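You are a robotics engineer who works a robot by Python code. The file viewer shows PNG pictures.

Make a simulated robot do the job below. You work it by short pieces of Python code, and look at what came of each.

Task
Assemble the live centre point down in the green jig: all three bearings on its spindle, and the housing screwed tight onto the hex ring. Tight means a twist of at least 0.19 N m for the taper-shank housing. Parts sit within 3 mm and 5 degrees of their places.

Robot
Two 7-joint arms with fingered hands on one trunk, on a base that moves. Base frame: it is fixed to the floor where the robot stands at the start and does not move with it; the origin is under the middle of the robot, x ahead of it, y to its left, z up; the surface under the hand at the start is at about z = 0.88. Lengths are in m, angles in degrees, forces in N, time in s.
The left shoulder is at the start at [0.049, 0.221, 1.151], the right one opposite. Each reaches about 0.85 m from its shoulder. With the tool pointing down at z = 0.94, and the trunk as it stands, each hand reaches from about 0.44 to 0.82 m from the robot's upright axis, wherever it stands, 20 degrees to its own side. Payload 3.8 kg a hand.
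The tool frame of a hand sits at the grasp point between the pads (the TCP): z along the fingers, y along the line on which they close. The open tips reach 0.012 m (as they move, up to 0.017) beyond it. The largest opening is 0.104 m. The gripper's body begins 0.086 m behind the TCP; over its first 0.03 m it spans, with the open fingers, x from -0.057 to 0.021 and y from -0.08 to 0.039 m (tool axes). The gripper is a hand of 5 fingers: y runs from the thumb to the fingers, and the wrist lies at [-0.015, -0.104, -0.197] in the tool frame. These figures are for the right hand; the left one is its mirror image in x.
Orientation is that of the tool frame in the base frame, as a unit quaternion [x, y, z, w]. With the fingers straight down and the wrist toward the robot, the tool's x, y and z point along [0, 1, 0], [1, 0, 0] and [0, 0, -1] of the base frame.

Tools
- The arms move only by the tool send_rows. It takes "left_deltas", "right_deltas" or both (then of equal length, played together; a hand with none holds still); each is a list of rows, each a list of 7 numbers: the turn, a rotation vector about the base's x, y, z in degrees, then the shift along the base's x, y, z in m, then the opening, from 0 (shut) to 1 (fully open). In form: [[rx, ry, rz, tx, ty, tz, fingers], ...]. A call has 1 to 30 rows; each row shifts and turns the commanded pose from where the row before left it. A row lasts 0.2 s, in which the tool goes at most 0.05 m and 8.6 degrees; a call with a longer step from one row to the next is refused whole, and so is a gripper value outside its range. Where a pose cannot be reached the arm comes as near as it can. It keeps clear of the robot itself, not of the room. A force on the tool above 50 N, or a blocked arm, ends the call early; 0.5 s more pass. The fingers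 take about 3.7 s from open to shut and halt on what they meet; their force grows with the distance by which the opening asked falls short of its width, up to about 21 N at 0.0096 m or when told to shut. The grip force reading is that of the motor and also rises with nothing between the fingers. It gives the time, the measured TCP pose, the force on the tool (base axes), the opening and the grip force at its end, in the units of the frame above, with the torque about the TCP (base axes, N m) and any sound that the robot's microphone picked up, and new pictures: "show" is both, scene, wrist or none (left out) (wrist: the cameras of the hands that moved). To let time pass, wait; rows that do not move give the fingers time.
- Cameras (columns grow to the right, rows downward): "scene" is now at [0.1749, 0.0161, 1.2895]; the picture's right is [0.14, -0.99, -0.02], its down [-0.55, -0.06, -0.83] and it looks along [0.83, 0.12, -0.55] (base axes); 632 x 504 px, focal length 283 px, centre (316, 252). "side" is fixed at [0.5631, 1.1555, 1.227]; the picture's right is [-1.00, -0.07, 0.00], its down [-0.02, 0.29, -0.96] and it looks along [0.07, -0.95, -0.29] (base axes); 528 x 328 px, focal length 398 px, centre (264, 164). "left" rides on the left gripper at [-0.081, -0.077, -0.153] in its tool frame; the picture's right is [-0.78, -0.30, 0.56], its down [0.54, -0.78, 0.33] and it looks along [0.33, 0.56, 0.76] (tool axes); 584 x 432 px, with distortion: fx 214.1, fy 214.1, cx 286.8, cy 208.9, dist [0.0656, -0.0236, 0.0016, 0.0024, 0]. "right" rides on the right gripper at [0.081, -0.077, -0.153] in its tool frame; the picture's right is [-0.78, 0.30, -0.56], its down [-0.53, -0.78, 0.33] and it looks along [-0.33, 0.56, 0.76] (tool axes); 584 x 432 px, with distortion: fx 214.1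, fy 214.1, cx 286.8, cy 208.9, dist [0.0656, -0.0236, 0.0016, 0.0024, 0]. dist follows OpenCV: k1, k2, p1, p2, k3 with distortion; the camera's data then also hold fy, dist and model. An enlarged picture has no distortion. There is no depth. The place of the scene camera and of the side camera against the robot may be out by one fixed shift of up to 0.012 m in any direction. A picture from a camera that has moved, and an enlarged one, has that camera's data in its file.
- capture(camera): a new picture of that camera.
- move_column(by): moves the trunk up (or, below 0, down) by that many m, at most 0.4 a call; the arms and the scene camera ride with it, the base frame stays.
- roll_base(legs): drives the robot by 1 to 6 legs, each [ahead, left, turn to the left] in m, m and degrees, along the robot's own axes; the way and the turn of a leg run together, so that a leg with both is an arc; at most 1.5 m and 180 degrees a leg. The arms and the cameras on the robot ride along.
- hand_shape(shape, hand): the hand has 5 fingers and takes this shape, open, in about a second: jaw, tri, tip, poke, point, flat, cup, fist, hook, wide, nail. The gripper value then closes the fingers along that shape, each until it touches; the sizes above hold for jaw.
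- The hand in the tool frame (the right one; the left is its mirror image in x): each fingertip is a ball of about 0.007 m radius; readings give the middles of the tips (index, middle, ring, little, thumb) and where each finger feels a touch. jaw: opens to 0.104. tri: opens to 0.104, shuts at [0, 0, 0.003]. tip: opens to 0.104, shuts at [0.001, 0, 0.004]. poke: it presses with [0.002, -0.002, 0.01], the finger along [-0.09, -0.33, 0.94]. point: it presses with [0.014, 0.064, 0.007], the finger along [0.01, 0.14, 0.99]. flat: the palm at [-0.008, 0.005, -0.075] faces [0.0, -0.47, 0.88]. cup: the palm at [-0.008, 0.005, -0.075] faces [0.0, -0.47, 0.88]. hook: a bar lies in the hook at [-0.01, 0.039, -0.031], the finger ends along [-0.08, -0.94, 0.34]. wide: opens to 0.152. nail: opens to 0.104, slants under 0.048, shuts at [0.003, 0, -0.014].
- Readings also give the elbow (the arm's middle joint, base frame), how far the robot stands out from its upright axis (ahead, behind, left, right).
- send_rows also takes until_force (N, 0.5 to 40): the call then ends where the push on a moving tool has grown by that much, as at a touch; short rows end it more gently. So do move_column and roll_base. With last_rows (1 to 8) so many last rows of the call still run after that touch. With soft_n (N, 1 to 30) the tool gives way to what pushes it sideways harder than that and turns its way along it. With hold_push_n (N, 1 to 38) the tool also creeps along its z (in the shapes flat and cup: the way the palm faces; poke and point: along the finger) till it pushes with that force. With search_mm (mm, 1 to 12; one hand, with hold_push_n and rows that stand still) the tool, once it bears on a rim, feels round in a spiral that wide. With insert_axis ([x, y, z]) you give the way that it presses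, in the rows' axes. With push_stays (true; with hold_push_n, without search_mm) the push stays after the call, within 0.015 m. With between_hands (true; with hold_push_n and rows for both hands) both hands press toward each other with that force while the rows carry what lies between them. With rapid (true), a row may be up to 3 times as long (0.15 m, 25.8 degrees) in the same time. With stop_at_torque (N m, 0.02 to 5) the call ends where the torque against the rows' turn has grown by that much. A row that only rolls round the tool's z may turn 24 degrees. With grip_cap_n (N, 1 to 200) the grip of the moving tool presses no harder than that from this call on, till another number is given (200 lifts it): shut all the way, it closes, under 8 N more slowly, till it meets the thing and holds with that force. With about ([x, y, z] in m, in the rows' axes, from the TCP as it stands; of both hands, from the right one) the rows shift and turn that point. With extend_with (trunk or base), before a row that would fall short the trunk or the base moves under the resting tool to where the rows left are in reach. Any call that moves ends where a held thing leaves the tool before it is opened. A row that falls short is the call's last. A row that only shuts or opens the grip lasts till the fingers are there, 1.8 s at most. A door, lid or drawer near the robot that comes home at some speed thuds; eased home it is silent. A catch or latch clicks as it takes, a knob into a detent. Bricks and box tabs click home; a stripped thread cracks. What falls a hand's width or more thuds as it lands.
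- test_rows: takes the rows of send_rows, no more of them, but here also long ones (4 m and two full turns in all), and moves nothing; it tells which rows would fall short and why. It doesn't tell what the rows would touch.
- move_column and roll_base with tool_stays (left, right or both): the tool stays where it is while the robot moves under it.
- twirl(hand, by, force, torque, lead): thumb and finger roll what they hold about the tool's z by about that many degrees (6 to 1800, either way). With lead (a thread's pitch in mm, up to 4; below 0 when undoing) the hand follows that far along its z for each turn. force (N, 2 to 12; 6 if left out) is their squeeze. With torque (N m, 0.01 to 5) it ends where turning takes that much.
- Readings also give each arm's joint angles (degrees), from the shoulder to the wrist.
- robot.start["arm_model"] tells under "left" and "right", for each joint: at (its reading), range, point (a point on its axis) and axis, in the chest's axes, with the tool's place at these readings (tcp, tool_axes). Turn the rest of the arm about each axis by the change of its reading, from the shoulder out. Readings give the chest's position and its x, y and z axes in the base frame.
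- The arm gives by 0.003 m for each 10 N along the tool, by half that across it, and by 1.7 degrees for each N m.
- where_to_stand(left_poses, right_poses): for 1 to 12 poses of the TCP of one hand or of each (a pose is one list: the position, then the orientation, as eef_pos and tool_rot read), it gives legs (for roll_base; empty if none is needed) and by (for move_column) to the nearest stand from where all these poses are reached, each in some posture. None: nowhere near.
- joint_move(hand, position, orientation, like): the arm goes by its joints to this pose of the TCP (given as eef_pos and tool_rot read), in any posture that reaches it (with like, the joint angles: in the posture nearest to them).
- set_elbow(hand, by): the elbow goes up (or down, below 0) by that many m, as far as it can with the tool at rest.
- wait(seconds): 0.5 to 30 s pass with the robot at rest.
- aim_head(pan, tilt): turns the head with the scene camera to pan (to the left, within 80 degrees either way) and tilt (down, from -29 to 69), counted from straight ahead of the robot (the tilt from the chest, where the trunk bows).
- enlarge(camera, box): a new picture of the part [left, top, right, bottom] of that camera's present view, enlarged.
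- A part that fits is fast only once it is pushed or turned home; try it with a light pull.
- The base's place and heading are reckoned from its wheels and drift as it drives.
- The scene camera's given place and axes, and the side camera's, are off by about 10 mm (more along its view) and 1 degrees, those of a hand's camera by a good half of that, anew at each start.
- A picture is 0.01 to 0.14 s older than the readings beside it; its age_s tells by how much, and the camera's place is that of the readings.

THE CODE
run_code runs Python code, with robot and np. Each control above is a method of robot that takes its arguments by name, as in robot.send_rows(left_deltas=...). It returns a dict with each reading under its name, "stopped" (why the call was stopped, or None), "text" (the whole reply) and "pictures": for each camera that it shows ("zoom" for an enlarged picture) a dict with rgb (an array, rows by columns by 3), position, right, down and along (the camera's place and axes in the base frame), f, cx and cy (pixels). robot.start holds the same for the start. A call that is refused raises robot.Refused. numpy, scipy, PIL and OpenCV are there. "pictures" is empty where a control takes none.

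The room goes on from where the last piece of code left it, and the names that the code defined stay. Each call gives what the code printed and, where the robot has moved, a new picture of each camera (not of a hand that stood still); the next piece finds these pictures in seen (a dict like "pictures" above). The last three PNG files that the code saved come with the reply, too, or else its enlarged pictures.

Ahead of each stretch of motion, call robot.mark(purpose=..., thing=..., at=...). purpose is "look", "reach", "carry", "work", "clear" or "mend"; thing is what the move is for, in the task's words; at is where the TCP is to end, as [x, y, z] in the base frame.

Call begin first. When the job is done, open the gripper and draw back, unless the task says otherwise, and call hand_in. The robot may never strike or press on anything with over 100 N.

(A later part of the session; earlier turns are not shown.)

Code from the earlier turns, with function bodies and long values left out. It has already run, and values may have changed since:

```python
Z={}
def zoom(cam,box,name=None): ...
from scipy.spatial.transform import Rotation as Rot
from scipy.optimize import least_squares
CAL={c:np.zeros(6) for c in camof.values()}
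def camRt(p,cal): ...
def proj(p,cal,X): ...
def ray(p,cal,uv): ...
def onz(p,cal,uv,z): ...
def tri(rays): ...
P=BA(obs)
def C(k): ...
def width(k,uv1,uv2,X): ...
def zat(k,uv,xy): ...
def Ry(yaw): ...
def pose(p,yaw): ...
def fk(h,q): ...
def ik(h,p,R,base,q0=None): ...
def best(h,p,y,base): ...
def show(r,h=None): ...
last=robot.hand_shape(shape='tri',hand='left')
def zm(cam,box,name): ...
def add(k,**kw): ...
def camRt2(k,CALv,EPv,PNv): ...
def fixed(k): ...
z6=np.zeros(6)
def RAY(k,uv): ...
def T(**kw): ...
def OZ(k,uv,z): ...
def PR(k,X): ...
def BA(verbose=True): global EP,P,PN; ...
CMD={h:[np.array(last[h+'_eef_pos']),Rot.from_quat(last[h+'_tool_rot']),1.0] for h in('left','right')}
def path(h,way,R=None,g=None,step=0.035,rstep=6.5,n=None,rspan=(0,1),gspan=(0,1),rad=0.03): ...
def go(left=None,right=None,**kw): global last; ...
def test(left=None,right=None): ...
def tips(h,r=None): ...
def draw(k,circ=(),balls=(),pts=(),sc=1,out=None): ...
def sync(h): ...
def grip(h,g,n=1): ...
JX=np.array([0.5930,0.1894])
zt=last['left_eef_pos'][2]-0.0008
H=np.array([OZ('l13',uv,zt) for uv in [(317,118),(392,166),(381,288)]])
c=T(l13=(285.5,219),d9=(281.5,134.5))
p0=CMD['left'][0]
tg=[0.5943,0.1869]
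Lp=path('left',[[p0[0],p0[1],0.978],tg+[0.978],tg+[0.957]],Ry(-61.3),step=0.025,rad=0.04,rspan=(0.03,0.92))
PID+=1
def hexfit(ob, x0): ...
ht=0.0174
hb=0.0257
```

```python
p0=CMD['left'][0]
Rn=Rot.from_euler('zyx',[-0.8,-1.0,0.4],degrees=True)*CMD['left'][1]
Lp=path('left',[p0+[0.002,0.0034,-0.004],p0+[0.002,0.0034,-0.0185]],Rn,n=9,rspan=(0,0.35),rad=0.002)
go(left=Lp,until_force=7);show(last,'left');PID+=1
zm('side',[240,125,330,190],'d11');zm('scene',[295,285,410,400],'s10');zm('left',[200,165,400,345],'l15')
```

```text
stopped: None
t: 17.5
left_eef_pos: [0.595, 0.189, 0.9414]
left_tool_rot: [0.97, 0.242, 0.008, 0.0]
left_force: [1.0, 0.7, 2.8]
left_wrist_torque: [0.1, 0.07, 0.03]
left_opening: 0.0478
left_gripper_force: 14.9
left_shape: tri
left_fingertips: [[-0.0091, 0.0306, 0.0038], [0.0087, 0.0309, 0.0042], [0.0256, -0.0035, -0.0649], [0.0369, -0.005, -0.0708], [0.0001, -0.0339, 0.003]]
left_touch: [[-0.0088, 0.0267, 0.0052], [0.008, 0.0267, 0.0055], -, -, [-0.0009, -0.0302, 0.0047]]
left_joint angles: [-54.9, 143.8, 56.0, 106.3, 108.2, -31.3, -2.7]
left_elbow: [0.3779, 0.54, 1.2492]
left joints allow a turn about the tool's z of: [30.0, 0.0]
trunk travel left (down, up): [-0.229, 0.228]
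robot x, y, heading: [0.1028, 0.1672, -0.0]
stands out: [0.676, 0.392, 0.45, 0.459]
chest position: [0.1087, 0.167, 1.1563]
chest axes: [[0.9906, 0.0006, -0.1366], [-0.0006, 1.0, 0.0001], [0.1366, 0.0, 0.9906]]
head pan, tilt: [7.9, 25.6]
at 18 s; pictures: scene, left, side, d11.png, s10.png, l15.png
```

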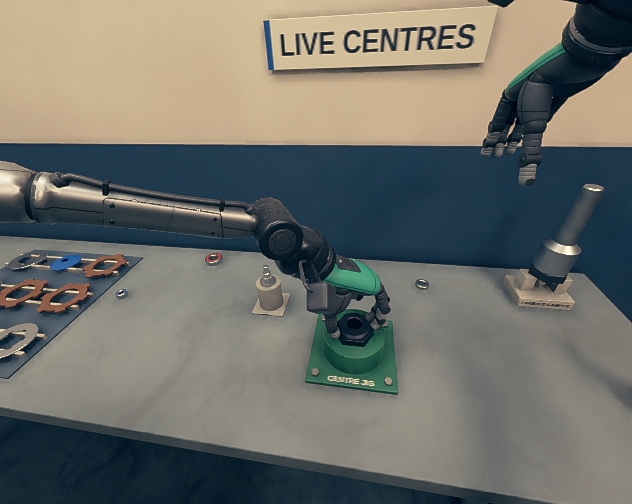

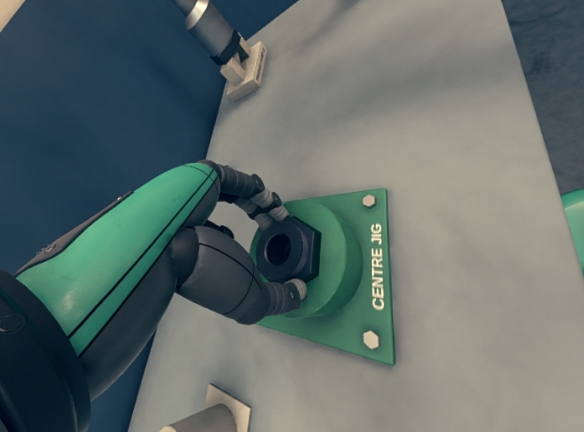

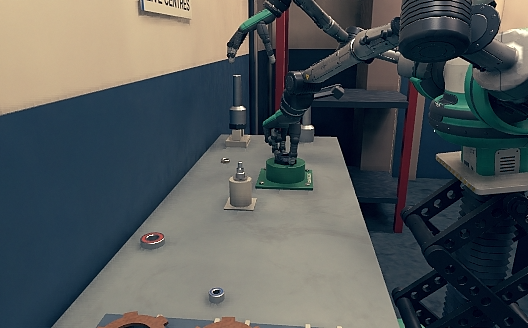

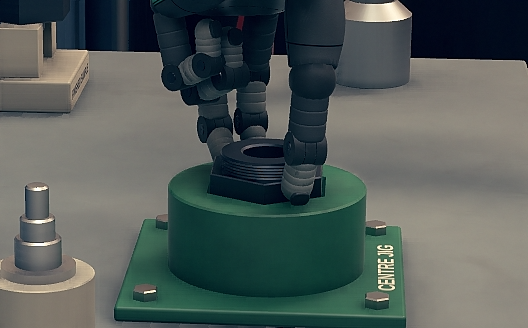

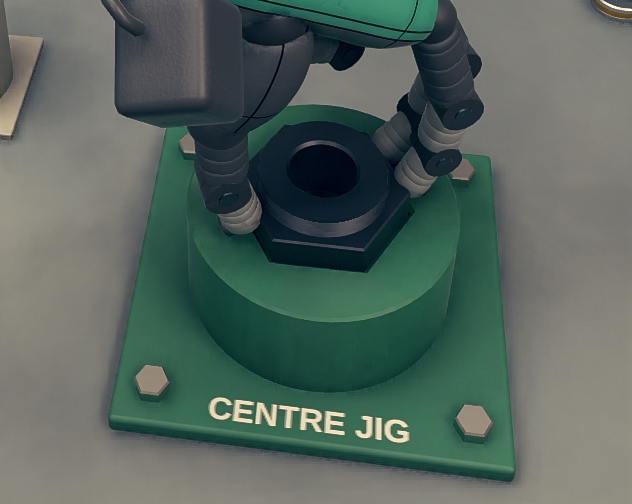

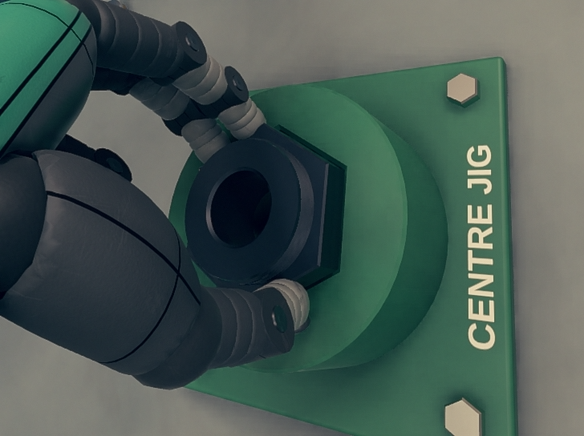

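```python
sp=P['sp'];print(sp)
robot.mark(purpose='clear',thing='hex ring',at=[0.595,0.189,1.0])
go(left=grip('left',0.62));print(last['left_opening'],last.get('left_touch'),last['left_force'])
sync('left');p0=CMD['left'][0]
Lp=path('left',[[p0[0],p0[1],1.0],[sp[0]-0.02,sp[1]-0.04,1.02],[sp[0],sp[1],1.02],[sp[0],sp[1],0.997]],Ry(-40),g=0.42,gspan=(0.2,1),rspan=(0.15,0.9))
t=test(Lp)
if 'every row is in reach' in t and last['left_opening']>0.058:
    robot.mark(purpose='reach',thing='spindle',at=[float(sp[0]),float(sp[1]),0.957])
    go(left=Lp);show(last,'left');PID+=1
zm('side',[205,140,315,215],'d12');zm('scene',[225,240,410,400],'s11');zm('left',[215,175,375,325],'l16')
```

```text
[0.687  0.3578 0.9795]
0.0641 None [0.1, -1.4, 0.1]
every row is in reach
left fingertips at the last pose, as now bent (base frame): [[0.711, 0.326, 0.989], [0.722, 0.339, 0.989], [0.698, 0.381, 1.05], [0.704, 0.391, 1.055], [0.656, 0.384, 0.99]]
stopped: None
t: 22.4
left_eef_pos: [0.6868, 0.3575, 0.9921]
left_tool_rot: [0.907, 0.421, 0.001, 0.0]
left_force: [-0.2, 0.0, -0.4]
left_wrist_torque: [-0.05, 0.0, 0.0]
left_opening: 0.0437
left_gripper_force: 0.1
left_shape: tri
left_fingertips: [[-0.0088, 0.0289, 0.0032], [0.0086, 0.029, 0.0037], [0.0249, -0.007, -0.0558], [0.0364, -0.0084, -0.0618], [0.0001, -0.0296, 0.0033]]
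left_joint angles: [-50.6, 130.1, 54.0, 92.6, 114.7, -42.2, -8.4]
left_elbow: [0.335, 0.5964, 1.2444]
left joints allow a turn about the tool's z of: [60.0, -90.0]
trunk travel left (down, up): [-0.229, 0.228]
robot x, y, heading: [0.1028, 0.1672, -0.0]
stands out: [0.676, 0.392, 0.507, 0.459]
chest position: [0.1089, 0.1669, 1.1562]
chest axes: [[0.9906, 0.0006, -0.1369], [-0.0005, 1.0, 0.0001], [0.1369, -0.0001, 0.9906]]
head pan, tilt: [7.9, 25.6]
at 22 s; pictures: scene, left, side, d12.png, s11.png, l16.png
```

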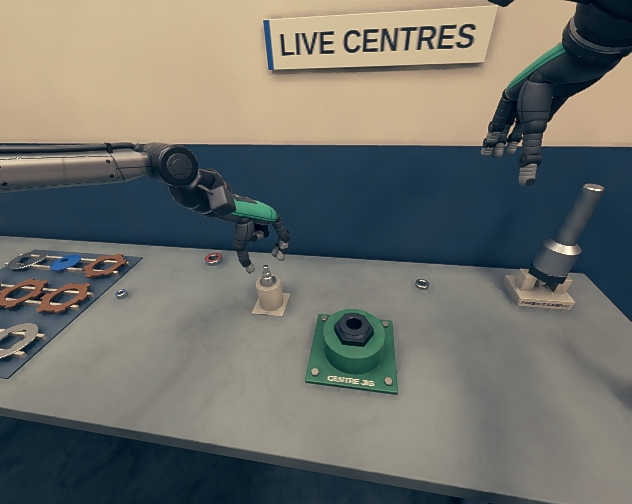

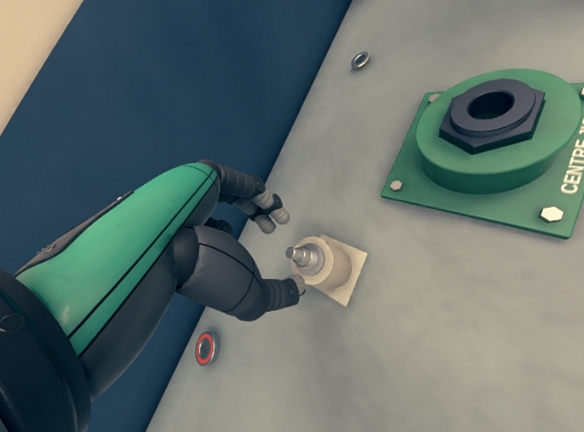

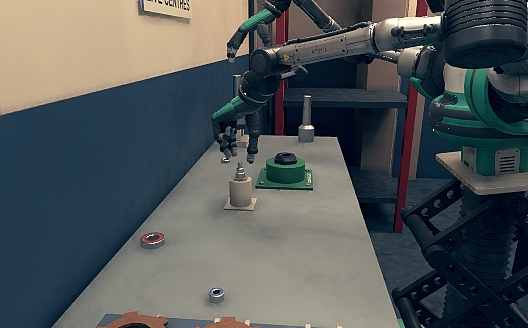

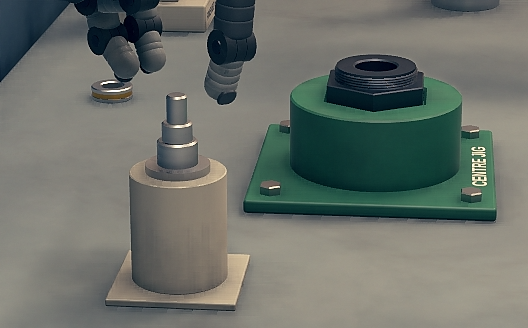

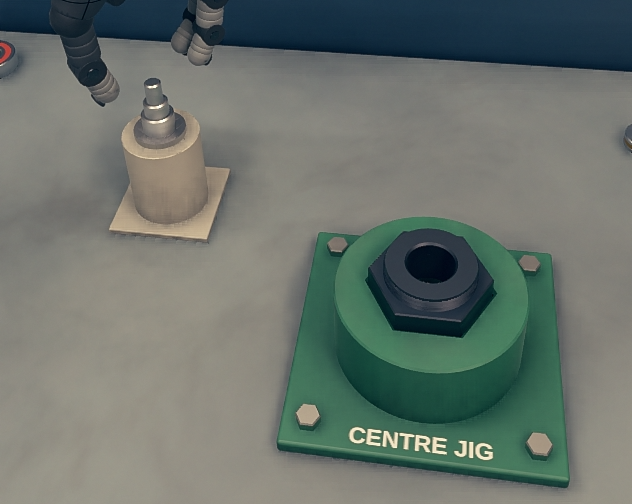

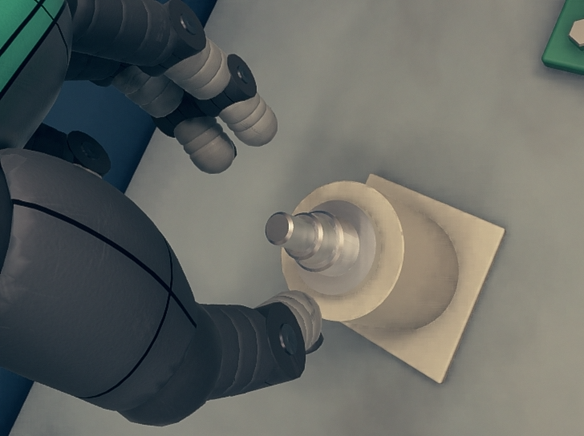

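```python
r=robot.capture(camera='left');print(r['text']);print(r.keys())
# camera pose in the tool frame, from the start
def camtool(h):
    p=robot.start['pictures'][h];R,t=camRt(p,z6);Rt=Rot.from_quat(robot.start[h+'_tool_rot']).as_matrix()
    return Rt.T@R,Rt.T@(t-np.array(robot.start[h+'_eef_pos']))
print(camtool('left'),camtool('right'))
def tcpfrom(p,h):
    Rc=camtool(h)[0];tc=np.array([-0.081 if h=='left' else 0.081,-0.077,-0.153]);R,t=camRt(p,z6);Rt=R@Rc.T
    return t-Rt@tc
print(tcpfrom(r['pictures']['left'],'left'),tcpfrom(Z['l16'],'left'),tcpfrom(Z['l15'],'left'),tcpfrom(Z['l14'],'left'),tcpfrom(Z['l13'],'left'),tcpfrom(Z['l11'],'left'))
print(robot.test_rows(left_deltas=[[0,0,0,0,0,0,0.42]])['text'])
PID+=1
zm('left',[215,175,375,325],'l17');zm('left',[340,40,584,245],'l18');zm('side',[205,140,315,215],'d13')
```

```text
taken
dict_keys(['stopped', 'text', 'taken', 'pictures'])
(array([[-0.7759,  0.5357,  0.3331],
       [-0.2972, -0.7762,  0.5561],
       [ 0.5564,  0.3325,  0.7615]]), array([-0.0821, -0.078 , -0.1534])) (array([[-0.7763, -0.5334, -0.3359],
       [ 0.2955, -0.7786,  0.5536],
       [-0.5568,  0.3305,  0.7621]]), array([ 0.0809, -0.0783, -0.15  ]))
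[0.6868 0.3566 0.9927] [0.6868 0.3566 0.9927] [0.5958 0.1884 0.9413] [0.593  0.1848 0.9583] [0.5528 0.3764 0.9196] [0.5546 0.375  0.9427]
every row is in reach
left fingertips at the last pose, as now bent (base frame): [[0.703, 0.332, 0.989], [0.714, 0.345, 0.989], [0.698, 0.381, 1.049], [0.704, 0.391, 1.055], [0.664, 0.377, 0.99]]
at 22 s; pictures: scene, side, l17.png, l18.png, d13.png
```

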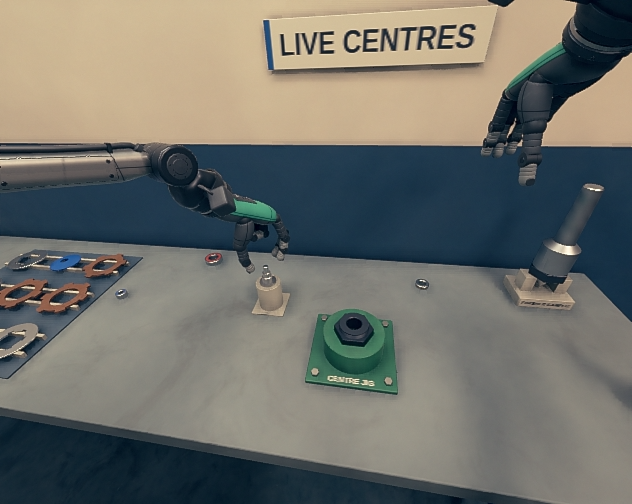

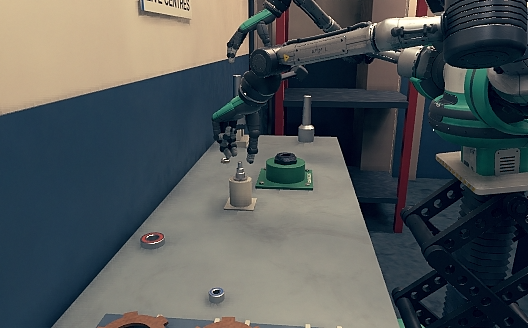

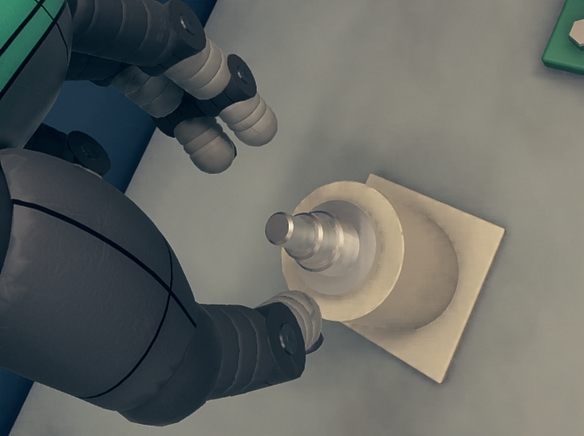

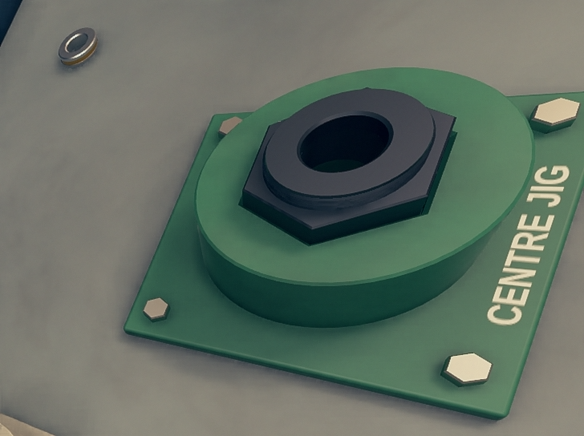

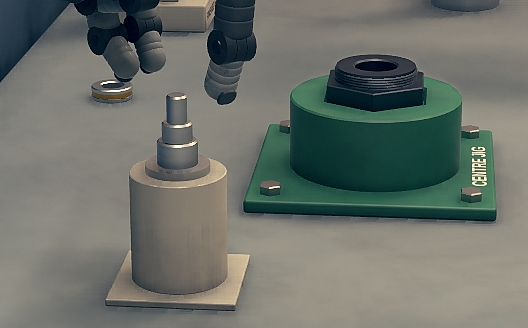

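```python
add('l17',sp=(279,229.5));add('l18',B1=(468,368),B2=(557,111.5),B4=(156,307.5),thr=(76.5,43.5),bore=(345,142.3));add('s11',bore=(431,264),sp=(152.5,82),B1=(307.5,414),B2=(539,443.5),B4=(337,244),B3=(529.5,262.5));add('d13',bore=(376,65.5))
BA()
tp=tips('left');print(tp[[0,1,4]])
print(T(s11=(200,56),d13=(151,58),l17=(255,124)),T(s11=(182,43),d13=(124,66),l17=(213,151)),T(s11=(106,92),d13=(220,86)))
sp=P['sp']
def zat(k,uv,xy):
    t,d=RAY(k,uv);s=((np.array(xy[:2])-t[:2])@d[:2])/(d[:2]@d[:2]);return (t+s*d)[2]
cs=[([sp[0],sp[1],sp[2]-dz],r_) for dz,r_ in[(0,.0045),(0.0145,.007),(0.0235,.0095),(0.0345,.0158),(0.039,.0235)]]
draw('l8',circ=cs,sc=2,out='o1');draw('l17',circ=cs,balls=tp[[0,1,4]],sc=2,out='o2')
```

```text
scene [-0.0097 -0.0134  0.0073] [-1.1194 -0.6427  0.5914]
side [-0.0086  0.0039 -0.0009] [-0.1203 -0.2439 -0.0007]
left [0.0027 0.001  0.006 ] [-0.0263  0.0778 -0.287 ]
right [ 0.0043  0.0045 -0.005 ] [ 0.5522 -0.0975 -0.3848]
EP [ 0.0009 -0.0002 -0.001 ] cost 51.569817680136644
B1 [0.5392 0.2462 0.8936] [0.0004 0.0004 0.0006] l18 0.9
B2 [0.5372 0.1344 0.8936] [0.0005 0.0005 0.0007] s4 0.5
B3 [0.6491 0.1324 0.8936] [0.0006 0.0005 0.0007] s4 0.9
B4 [0.6512 0.2446 0.8936] [0.0005 0.0004 0.0007] l18 1.5
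sp [0.687  0.3579 0.9794] [0.0005 0.0005 0.0006] l8 0.9
red [0.8184 0.5437 0.8933] [0.0008 0.0007 0.0008] l7 0.7
thr [0.7749 0.0467 0.8902] [0.0008 0.0007 0.0008] l18 0.7
blue [0.676  0.6907 0.8929] [0.0008 0.0007 0.0008] l7 0.7
hous [ 0.5321 -0.2367  1.0406] [0.0011 0.0012 0.001 ] r4 0.2
hex [0.5537 0.3764 0.9068] [0.0004 0.0004 0.0006] d1 1.6
J [0.5938 0.1894 0.9231] [0.0005 0.0005 0.0007] s7 0.4
tm [0.595  0.4025 0.9398] [0.0004 0.0004 0.0006] l11 0.6
tt [0.5101 0.3576 0.9395] [0.0004 0.0004 0.0006] d7 1.0
ti [0.6015 0.3859 0.9397] [0.0005 0.0006 0.0007] l11 0.1
bore [0.5938 0.1894 0.9483] [0.0005 0.0005 0.0007] d13 1.1
[[0.7032 0.3321 0.9889]
 [0.7145 0.3454 0.9884]
 [0.6643 0.3767 0.9888]]
[0.7029 0.3315 0.9899] [0.7144 0.3451 0.9899] [0.6633 0.3763 0.9896]
at 22 s; pictures: o1.png, o2.png
```

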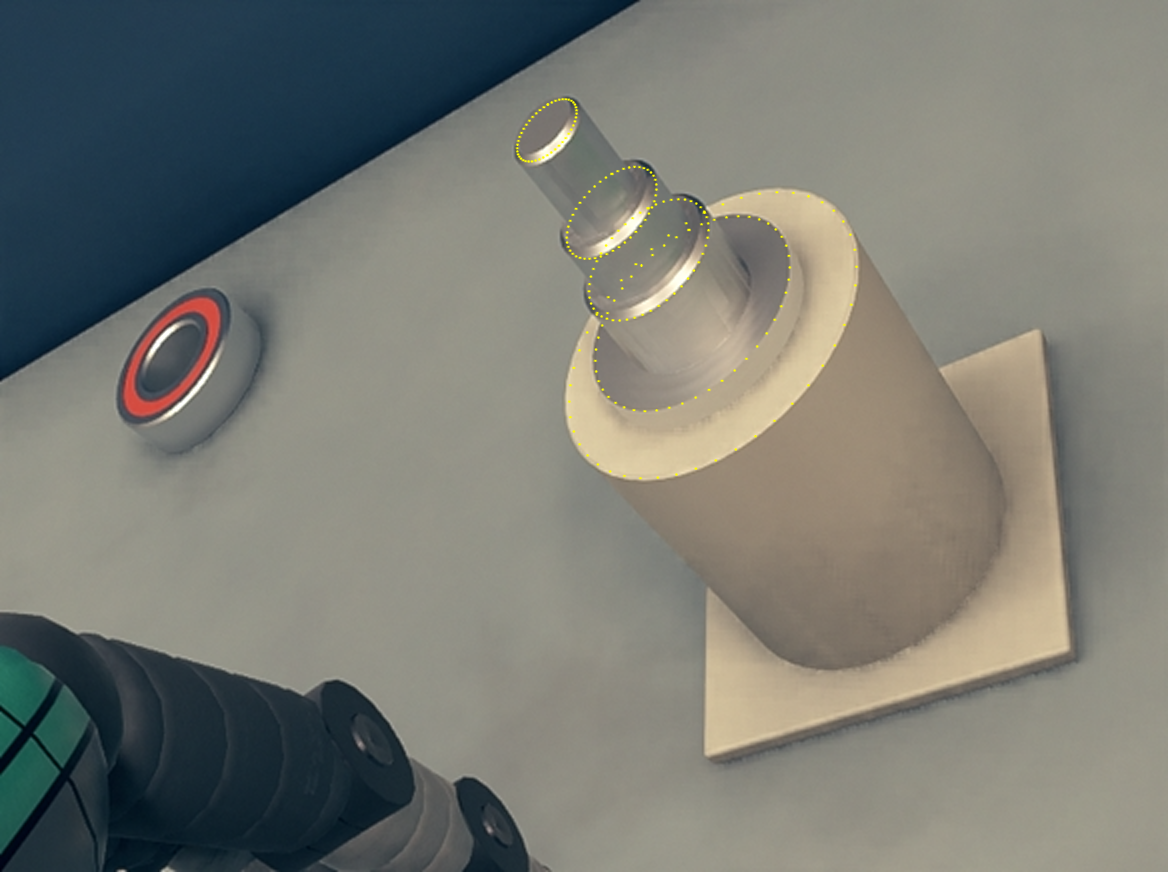

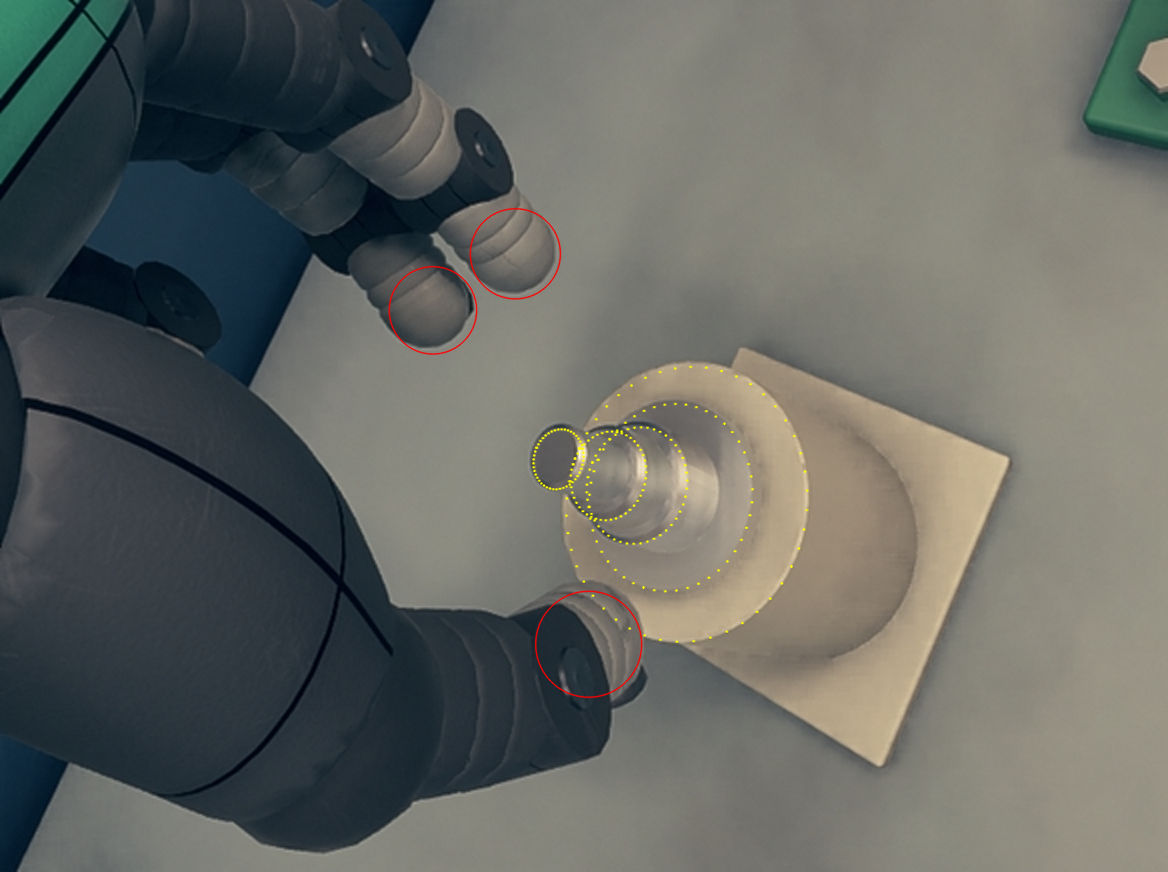

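```python
sync('left');p0=CMD['left'][0]
go(left=path('left',[p0+[0.0006,0.0006,-0.0362]],g=0.33,n=5),until_force=6)
print(last['stopped'],last['left_eef_pos'],last['left_force'],last['left_opening'])
if not last['stopped']:
    go(left=grip('left',0),grip_cap_n=10)
show(last,'left');PID+=1
zm('side',[200,145,290,205],'d14');zm('scene',[225,240,320,320],'s12');zm('left',[215,175,375,325],'l19')
```

```text
None [0.6877, 0.3591, 0.9563] [1.1, 0.0, -0.8] 0.0356
stopped: None
t: 26.1
left_eef_pos: [0.6876, 0.3591, 0.9562]
left_tool_rot: [0.907, 0.421, 0.001, 0.0]
left_force: [0.5, 0.3, 0.3]
left_mean force: [0.03, -0.03, 0.2]
left_wrist_torque: [0.01, -0.06, -0.04]
left_opening: 0.0132
left_gripper_force: 10.1
left_shape: tri
left_fingertips: [[-0.0089, 0.0121, 0.0037], [0.0085, 0.0134, 0.0044], [0.0241, -0.007, -0.06], [0.0356, -0.0081, -0.0662], [0.001, -0.0142, 0.0034]]
left_touch: [[-0.0059, 0.0078, 0.0039], [0.0064, 0.0093, 0.0032], -, -, [0.0001, -0.0092, 0.0035]]
left_joint angles: [-53.8, 130.4, 52.3, 93.0, 112.8, -37.7, -8.3]
left_elbow: [0.3377, 0.5973, 1.231]
left joints allow a turn about the tool's z of: [60.0, -90.0]
trunk travel left (down, up): [-0.229, 0.228]
robot x, y, heading: [0.1028, 0.1672, -0.0]
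stands out: [0.676, 0.392, 0.507, 0.459]
chest position: [0.1088, 0.1671, 1.1562]
chest axes: [[0.9906, 0.0006, -0.1369], [-0.0006, 1.0, 0.0], [0.1369, 0.0001, 0.9906]]
head pan, tilt: [7.9, 25.6]
at 26 s; pictures: scene, left, side, d14.png, s12.png, l19.png
```

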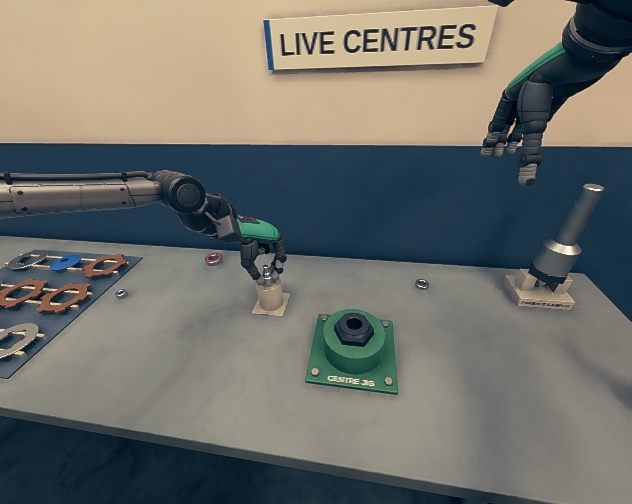

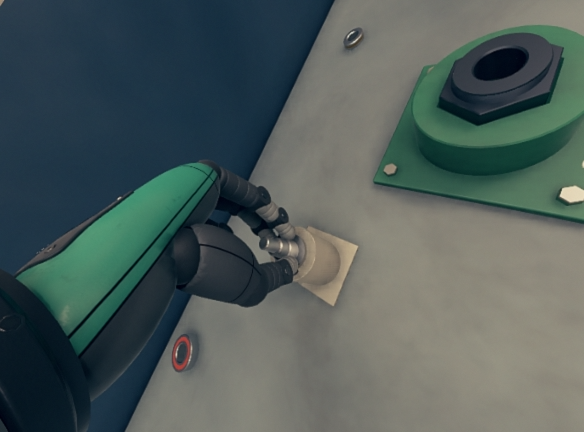

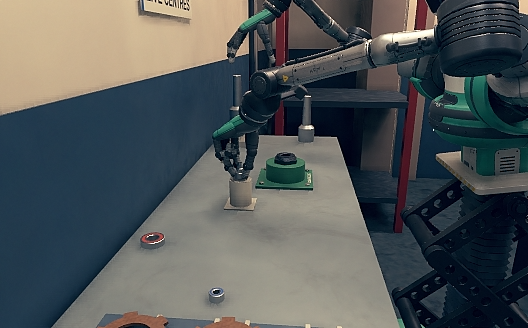

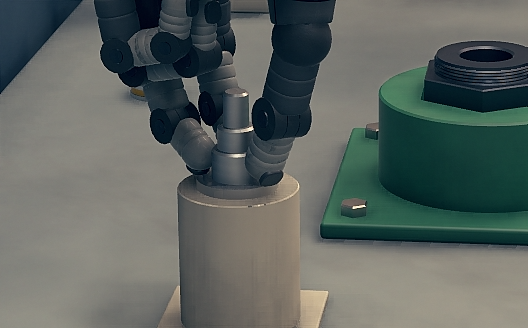

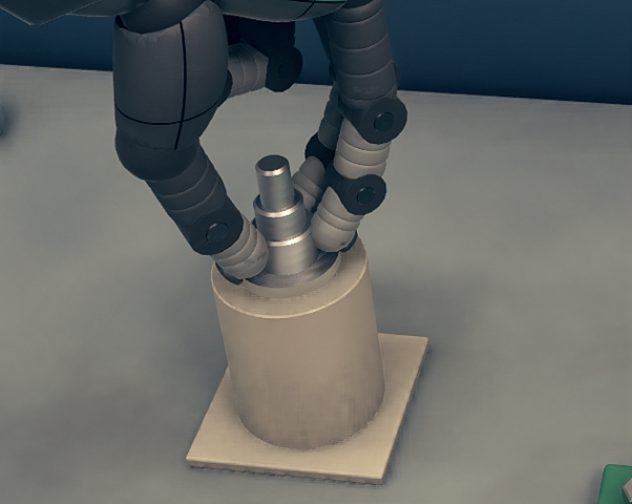

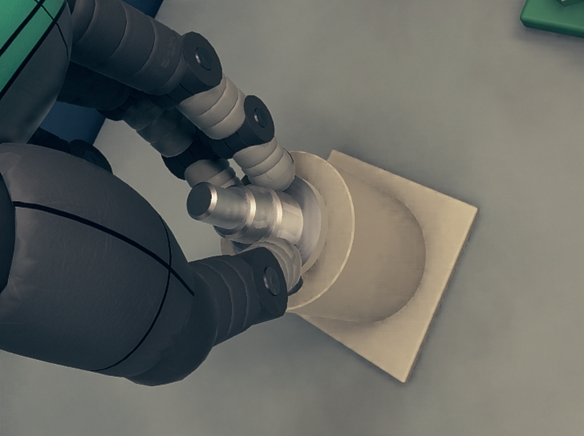

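```python
BX=P['bore'].copy()
robot.mark(purpose='carry',thing='spindle',at=[float(BX[0]),float(BX[1]),0.964])
sync('left');p0=CMD['left'][0]
go(left=path('left',[p0+[0,0,0.075]],n=9));show(last,'left');PID+=1
zm('side',[195,115,295,190],'d15');zm('scene',[210,205,310,300],'s13');zm('left',[215,175,375,325],'l20')
```

```text
stopped: None
t: 28.4
left_eef_pos: [0.6875, 0.36, 1.0324]
left_tool_rot: [0.907, 0.421, 0.002, 0.0]
left_force: [0.2, -0.4, -1.8]
left_wrist_torque: [-0.02, 0.0, 0.0]
left_opening: 0.013
left_gripper_force: 10.0
left_shape: tri
left_fingertips: [[-0.0089, 0.0121, 0.0037], [0.0085, 0.0134, 0.0044], [0.025, -0.0052, -0.0664], [0.0371, -0.0046, -0.0705], [0.001, -0.0142, 0.0034]]
left_touch: [[-0.0056, 0.0081, 0.0044], [0.0058, 0.0092, 0.0041], -, -, [0.0003, -0.0088, 0.0032]]
left_joint angles: [-47.3, 130.5, 55.6, 91.0, 117.2, -46.9, -9.2]
left_elbow: [0.3286, 0.5914, 1.2523]
left joints allow a turn about the tool's z of: [60.0, -90.0]
trunk travel left (down, up): [-0.229, 0.228]
robot x, y, heading: [0.1028, 0.1672, -0.0]
stands out: [0.677, 0.392, 0.505, 0.459]
chest position: [0.1091, 0.1671, 1.1562]
chest axes: [[0.9905, 0.0005, -0.1372], [-0.0005, 1.0, 0.0], [0.1372, 0.0001, 0.9905]]
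head pan, tilt: [7.9, 25.6]
at 28 s; pictures: scene, left, side, d15.png, s13.png, l20.png
```

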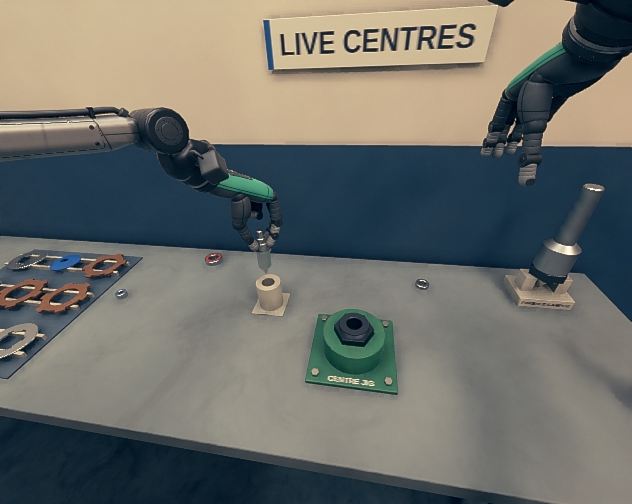

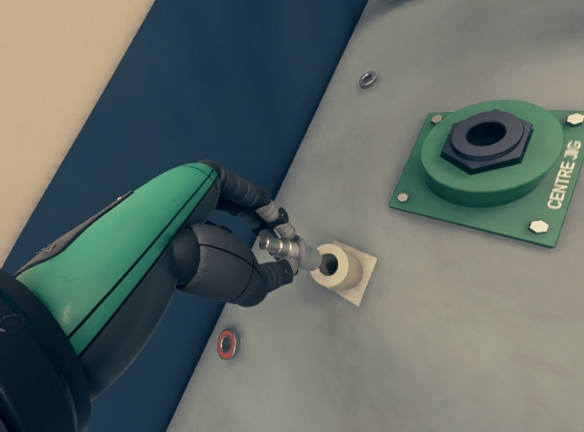

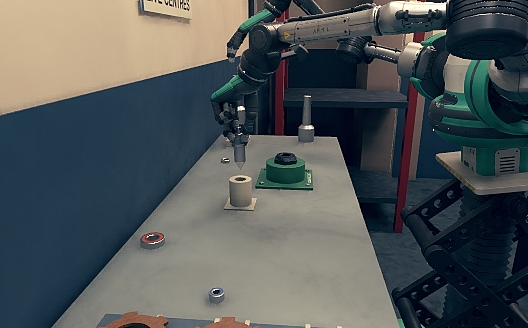

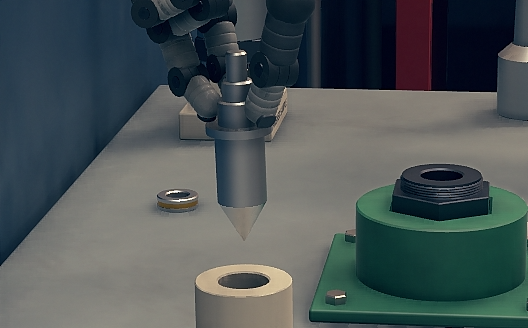

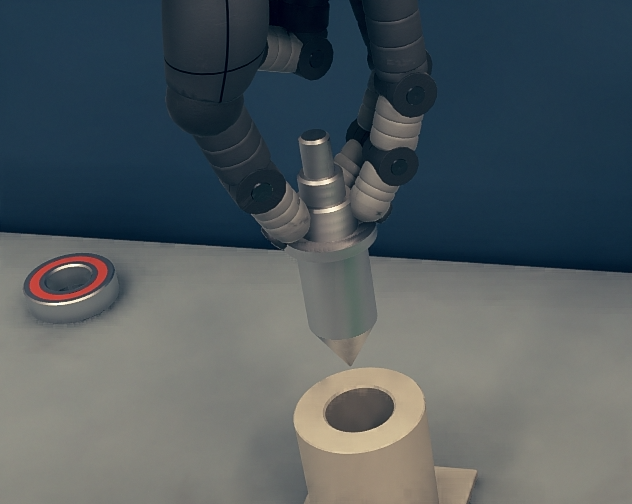

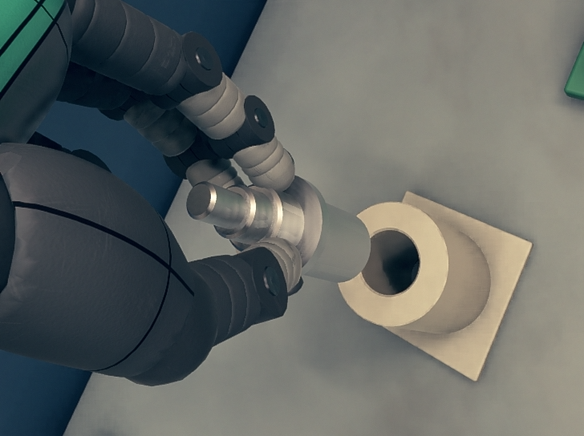

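```python
top=T(d15=(236,52.5),s13=(313.5,135),l20=(199,200));tip=T(d15=(244.3,240.5),s13=(351,366))
ax=(top-tip)/np.linalg.norm(top-tip);print(top,tip,np.degrees(ax[:2]))
def level(ax):
    v=np.cross(ax,[0,0,1]);return Rot.from_rotvec(v/np.linalg.norm(v)*np.arcsin(np.linalg.norm(v)))
Q=level(ax);sync('left');p0=CMD['left'][0]
off=Q.apply(tip-p0);print(off)
tg=BX+[0,0,0.004]-off;print(tg)
Lp=path('left',[[tg[0],tg[1],p0[2]+0.002],tg],Q*CMD['left'][1],step=0.028,rad=0.02)
t=test(Lp)
test(path('left',[[tg[0],tg[1],p0[2]+0.002],tg-[0,0,0.06]],Q*CMD['left'][1],step=0.028,rad=0.02))
if 'every row is in reach' in t and np.degrees(np.linalg.norm(ax[:2]))<6:
    go(left=Lp);show(last,'left');PID+=1
zm('side',[240,105,340,180],'d16');zm('scene',[300,245,410,350],'s14');zm('left',[215,175,415,335],'l21')
```

```text
[0.6888 0.3581 1.0548] [0.6862 0.3579 0.9611] [1.6073 0.1084]
[ 0.0007 -0.0019 -0.0713]
[0.5931 0.1914 1.0236]
every row is in reach
left fingertips at the last pose, as now bent (base frame): [[0.597, 0.175, 1.019], [0.609, 0.188, 1.02], [0.604, 0.212, 1.09], [0.611, 0.221, 1.095], [0.583, 0.199, 1.02]]
every row is in reach
left fingertips at the last pose, as now bent (base frame): [[0.596, 0.175, 0.959], [0.609, 0.189, 0.96], [0.603, 0.212, 1.03], [0.611, 0.221, 1.035], [0.582, 0.199, 0.96]]
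stopped: None
t: 30.9
left_eef_pos: [0.5934, 0.1891, 1.023]
left_tool_rot: [0.907, 0.422, 0.012, 0.007]
left_force: [-0.2, 0.0, -2.3]
left_wrist_torque: [-0.02, -0.03, -0.02]
left_opening: 0.013
left_gripper_force: 9.7
left_shape: tri
left_fingertips: [[-0.0089, 0.0121, 0.0037], [0.0088, 0.0124, 0.004], [0.025, -0.0052, -0.0664], [0.0371, -0.0046, -0.0705], [-0.0006, -0.0151, 0.0031]]
left_touch: [[-0.0062, 0.0083, 0.0045], [0.0058, 0.0089, 0.0047], -, -, [0.0, -0.009, 0.0027]]
left_joint angles: [-43.6, 143.3, 59.1, 112.8, 93.0, -41.3, 36.8]
left_elbow: [0.3518, 0.5446, 1.2924]
left joints allow a turn about the tool's z of: [60.0, -30.0]
trunk travel left (down, up): [-0.229, 0.228]
robot x, y, heading: [0.1028, 0.1672, -0.0]
stands out: [0.677, 0.392, 0.448, 0.459]
chest position: [0.1093, 0.1672, 1.1561]
chest axes: [[0.9905, 0.0006, -0.1373], [-0.0006, 1.0, -0.0001], [0.1373, 0.0001, 0.9905]]
head pan, tilt: [7.9, 25.6]
at 31 s; pictures: scene, left, side, d16.png, s14.png, l21.png
```

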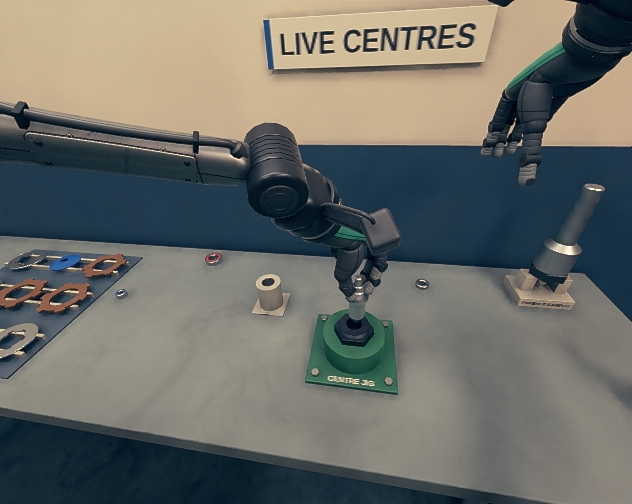

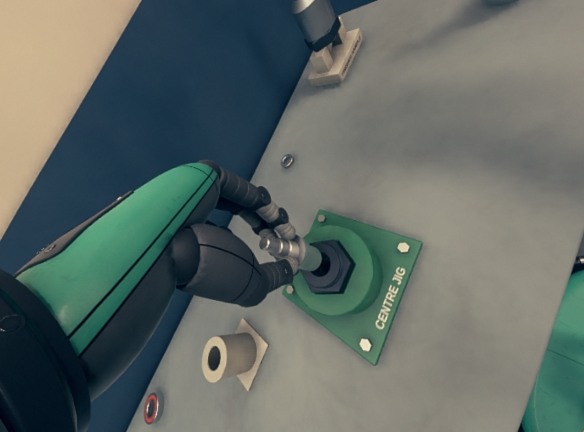

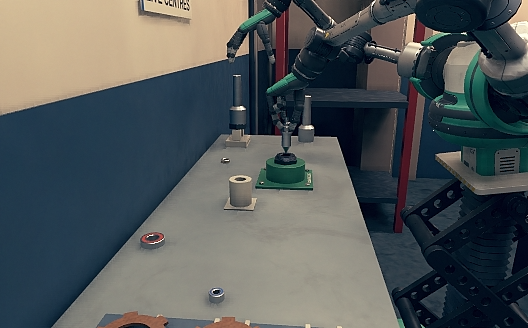

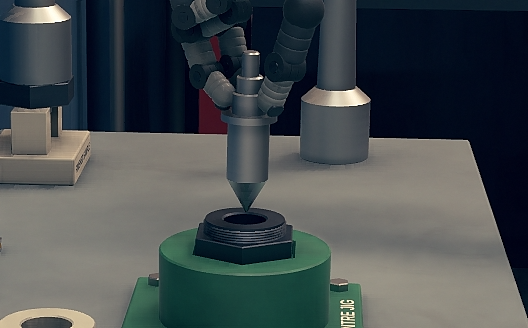

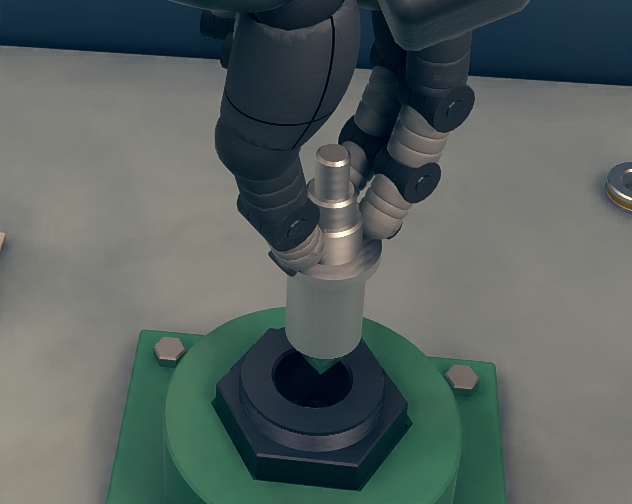

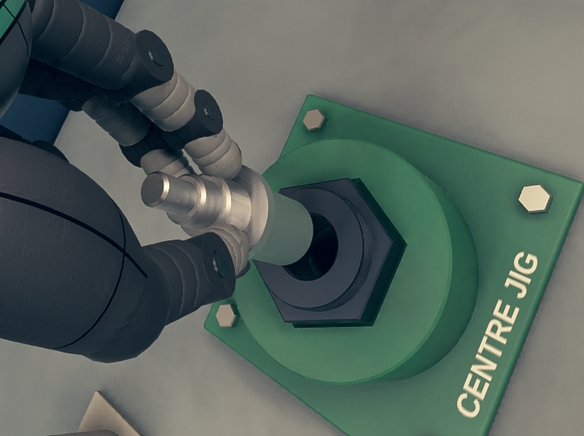

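```python
top=T(d16=(251,52.5),s14=(332.5,153.5));tip=T(d16=(246.3,212.5),s14=(320.5,374.5))
b2=T(d16=(244.3,218),s14=(313,378.5))
ax=(top-tip)/np.linalg.norm(top-tip);print(top,tip,np.degrees(ax[:2]),b2,BX,T(d16=(251,52.5),s14=(332.5,153.5),l21=(151,190)))
print(PR('s14',[P['B4'],P['B3'],BX]),PR('d16',BX))
```

```text
[0.5925 0.1877 1.0449] [0.5935 0.1868 0.9511] [-0.594   0.5883] [0.5944 0.1891 0.9482] [0.5938 0.1894 0.9483] [0.5924 0.1882 1.0449]
[[168.6754 347.6525]
 [461.8872 376.3638]
 [312.1768 377.959 ]] [[245.8597 218.5465]]
at 31 s; pictures: none, as the robot has not moved
```

```python
sync('left');p0=CMD['left'][0];d=np.array([0.0011,0.0017,0])
Q=Rot.from_rotvec(level(ax).as_rotvec()*0.7)
Lp=path('left',[p0+d+[0,0,-0.01],p0+d+[0,0,-0.0582]],Q*CMD['left'][1],n=14,rspan=(0,0.25),rad=0.004)
go(left=Lp,until_force=6);show(last,'left');PID+=1
zm('side',[240,115,340,190],'d17');zm('scene',[300,275,410,380],'s15');zm('left',[215,175,415,335],'l22')
```

```text
stopped: None
t: 34.1
left_eef_pos: [0.5944, 0.1903, 0.9654]
left_tool_rot: [0.907, 0.422, 0.013, 0.002]
left_force: [-0.9, 0.0, -1.4]
left_wrist_torque: [0.0, 0.0, 0.02]
left_opening: 0.013
left_gripper_force: 9.7
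left_shape: tri
left_fingertips: [[-0.0089, 0.0121, 0.0037], [0.0088, 0.0124, 0.004], [0.025, -0.0052, -0.0664], [0.0371, -0.0046, -0.0705], [-0.0006, -0.0151, 0.0031]]
left_touch: [[-0.0059, 0.008, 0.0039], [0.0058, 0.009, 0.0042], -, -, [-0.0003, -0.0088, 0.0022]]
left_joint angles: [-47.7, 145.4, 54.0, 113.6, 82.9, -35.7, 43.8]
left_elbow: [0.3696, 0.5338, 1.2815]
left joints allow a turn about the tool's z of: [60.0, -30.0]
trunk travel left (down, up): [-0.229, 0.228]
robot x, y, heading: [0.1028, 0.1672, -0.0]
stands out: [0.676, 0.392, 0.44, 0.459]
chest position: [0.1089, 0.1671, 1.1561]
chest axes: [[0.9906, 0.0006, -0.137], [-0.0006, 1.0, 0.0], [0.137, 0.0, 0.9906]]
head pan, tilt: [7.9, 25.6]
at 34 s; pictures: scene, left, side, d17.png, s15.png, l22.png
```

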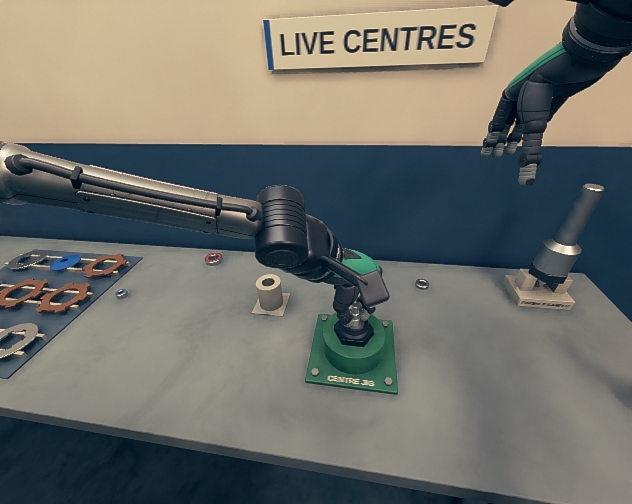

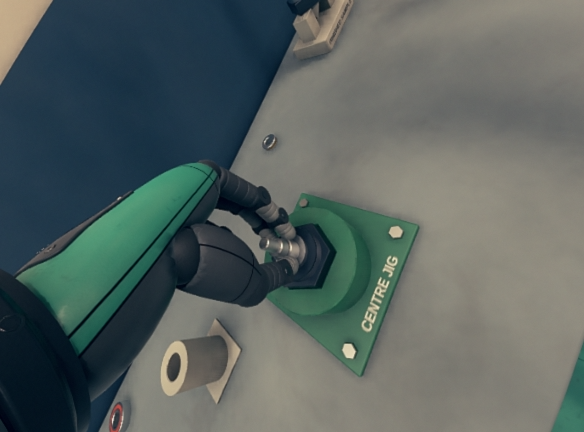

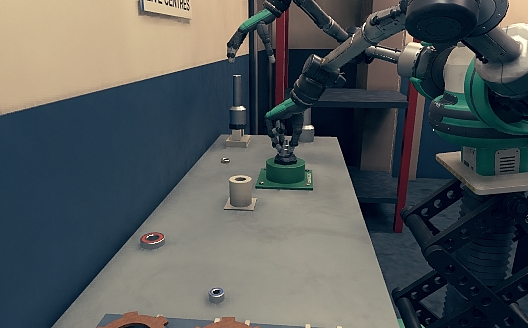

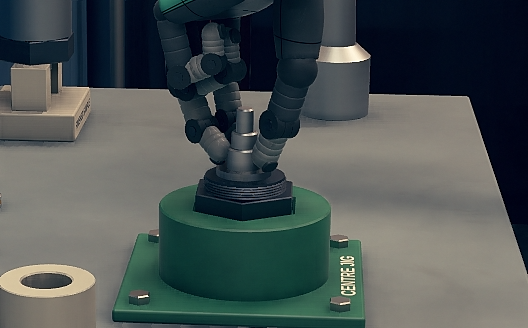

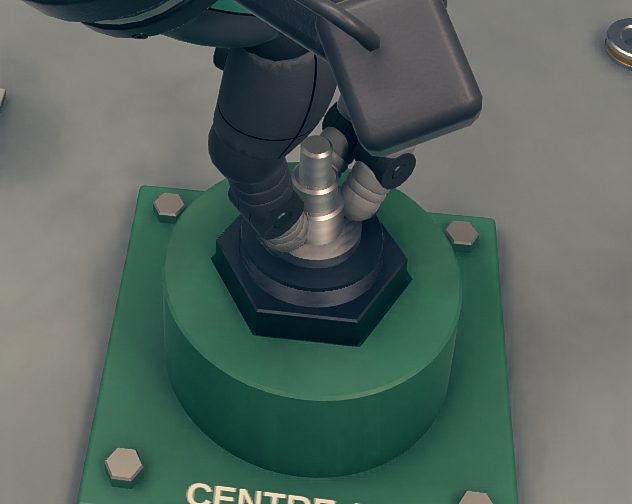

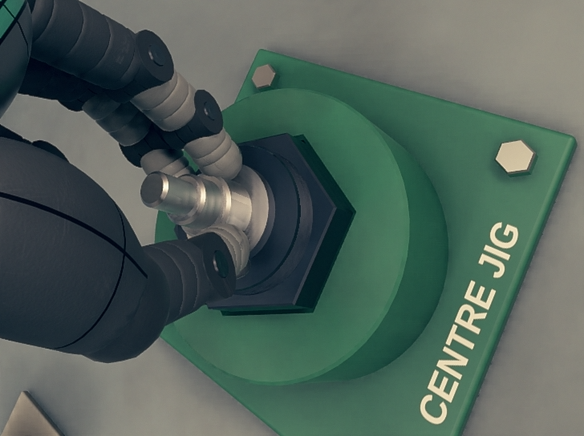

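```python
sync('left');p0=CMD['left'][0]
go(left=path('left',[p0+[0,0,-0.0012]],n=1));print(last['left_eef_pos'],last['left_force'])
robot.mark(purpose='clear',thing='spindle',at=[float(p0[0]),float(p0[1]),1.02])
go(left=grip('left',0.33));show(last,'left');PID+=1
def plane(p,cal,a,b):
    t,d1=ray(p,cal,a);_,d2=ray(p,cal,b);n=np.cross(d1,d2);return t,n/np.linalg.norm(n)
S0=robot.start['pictures']
t,n=plane(S0['scene'],CAL['scene'],(20,134),(600,134.5))
for cam,uvs in(('right',[(233,0),(330,98)]),('left',[(245,0),(130,128)])):
    for uv in uvs:
        o,d=ray(S0[cam],CAL[cam],uv);print(cam,o+d*((t-o)@n)/(d@n))
sc=robot.capture(camera='scene')['pictures']['scene']
print('sign',tri([ray(S0['scene'],CAL['scene'],(205,71)),ray(sc,CAL['scene'],(269,71)),ray(S0['side'],CAL['side'],(144,11))]))
print('edge',OZ('l7',(356,2),0.881),OZ('l7',(70,219),0.881),OZ('r3',(192,0),0.881),OZ('r3',(584,298),0.881))
```

```text
[0.5948, 0.1911, 0.9654] [0.7, -0.4, 0.2]
stopped: None
t: 36.3
left_eef_pos: [0.5957, 0.1907, 0.9624]
left_tool_rot: [0.907, 0.422, 0.013, 0.002]
left_force: [-1.0, -1.1, 0.0]
left_mean force: [0.46, 0.02, 0.17]
left_wrist_torque: [0.02, 0.0, -0.01]
left_opening: 0.0352
left_gripper_force: 0.0
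left_shape: tri
left_fingertips: [[-0.0073, 0.0234, 0.0041], [0.007, 0.0237, 0.0041], [0.0251, -0.0067, -0.0553], [0.0357, -0.0095, -0.0619], [0.0001, -0.0252, 0.0033]]
left_joint angles: [-47.9, 145.5, 53.9, 113.6, 82.4, -35.5, 44.2]
left_elbow: [0.3696, 0.5338, 1.2815]
left joints allow a turn about the tool's z of: [60.0, -30.0]
trunk travel left (down, up): [-0.229, 0.228]
robot x, y, heading: [0.1028, 0.1672, -0.0]
stands out: [0.676, 0.392, 0.44, 0.459]
chest position: [0.1088, 0.1671, 1.1561]
chest axes: [[0.9906, 0.0005, -0.1369], [-0.0005, 1.0, 0.0], [0.1369, 0.0001, 0.9906]]
head pan, tilt: [7.9, 25.6]
right [0.8811 0.2527 1.1492]
right [0.8962 0.0315 1.145 ]
left [0.9374 0.3619 1.1376]
left [1.5271 1.1718 1.015 ]
sign [0.8646 0.3626 1.2797]
edge [0.8677 0.5151 0.881 ] [0.8747 0.7677 0.881 ] [0.8705 0.6167 0.881 ] [0.868  0.4843 0.881 ]
at 36 s; pictures: scene, left, side
```

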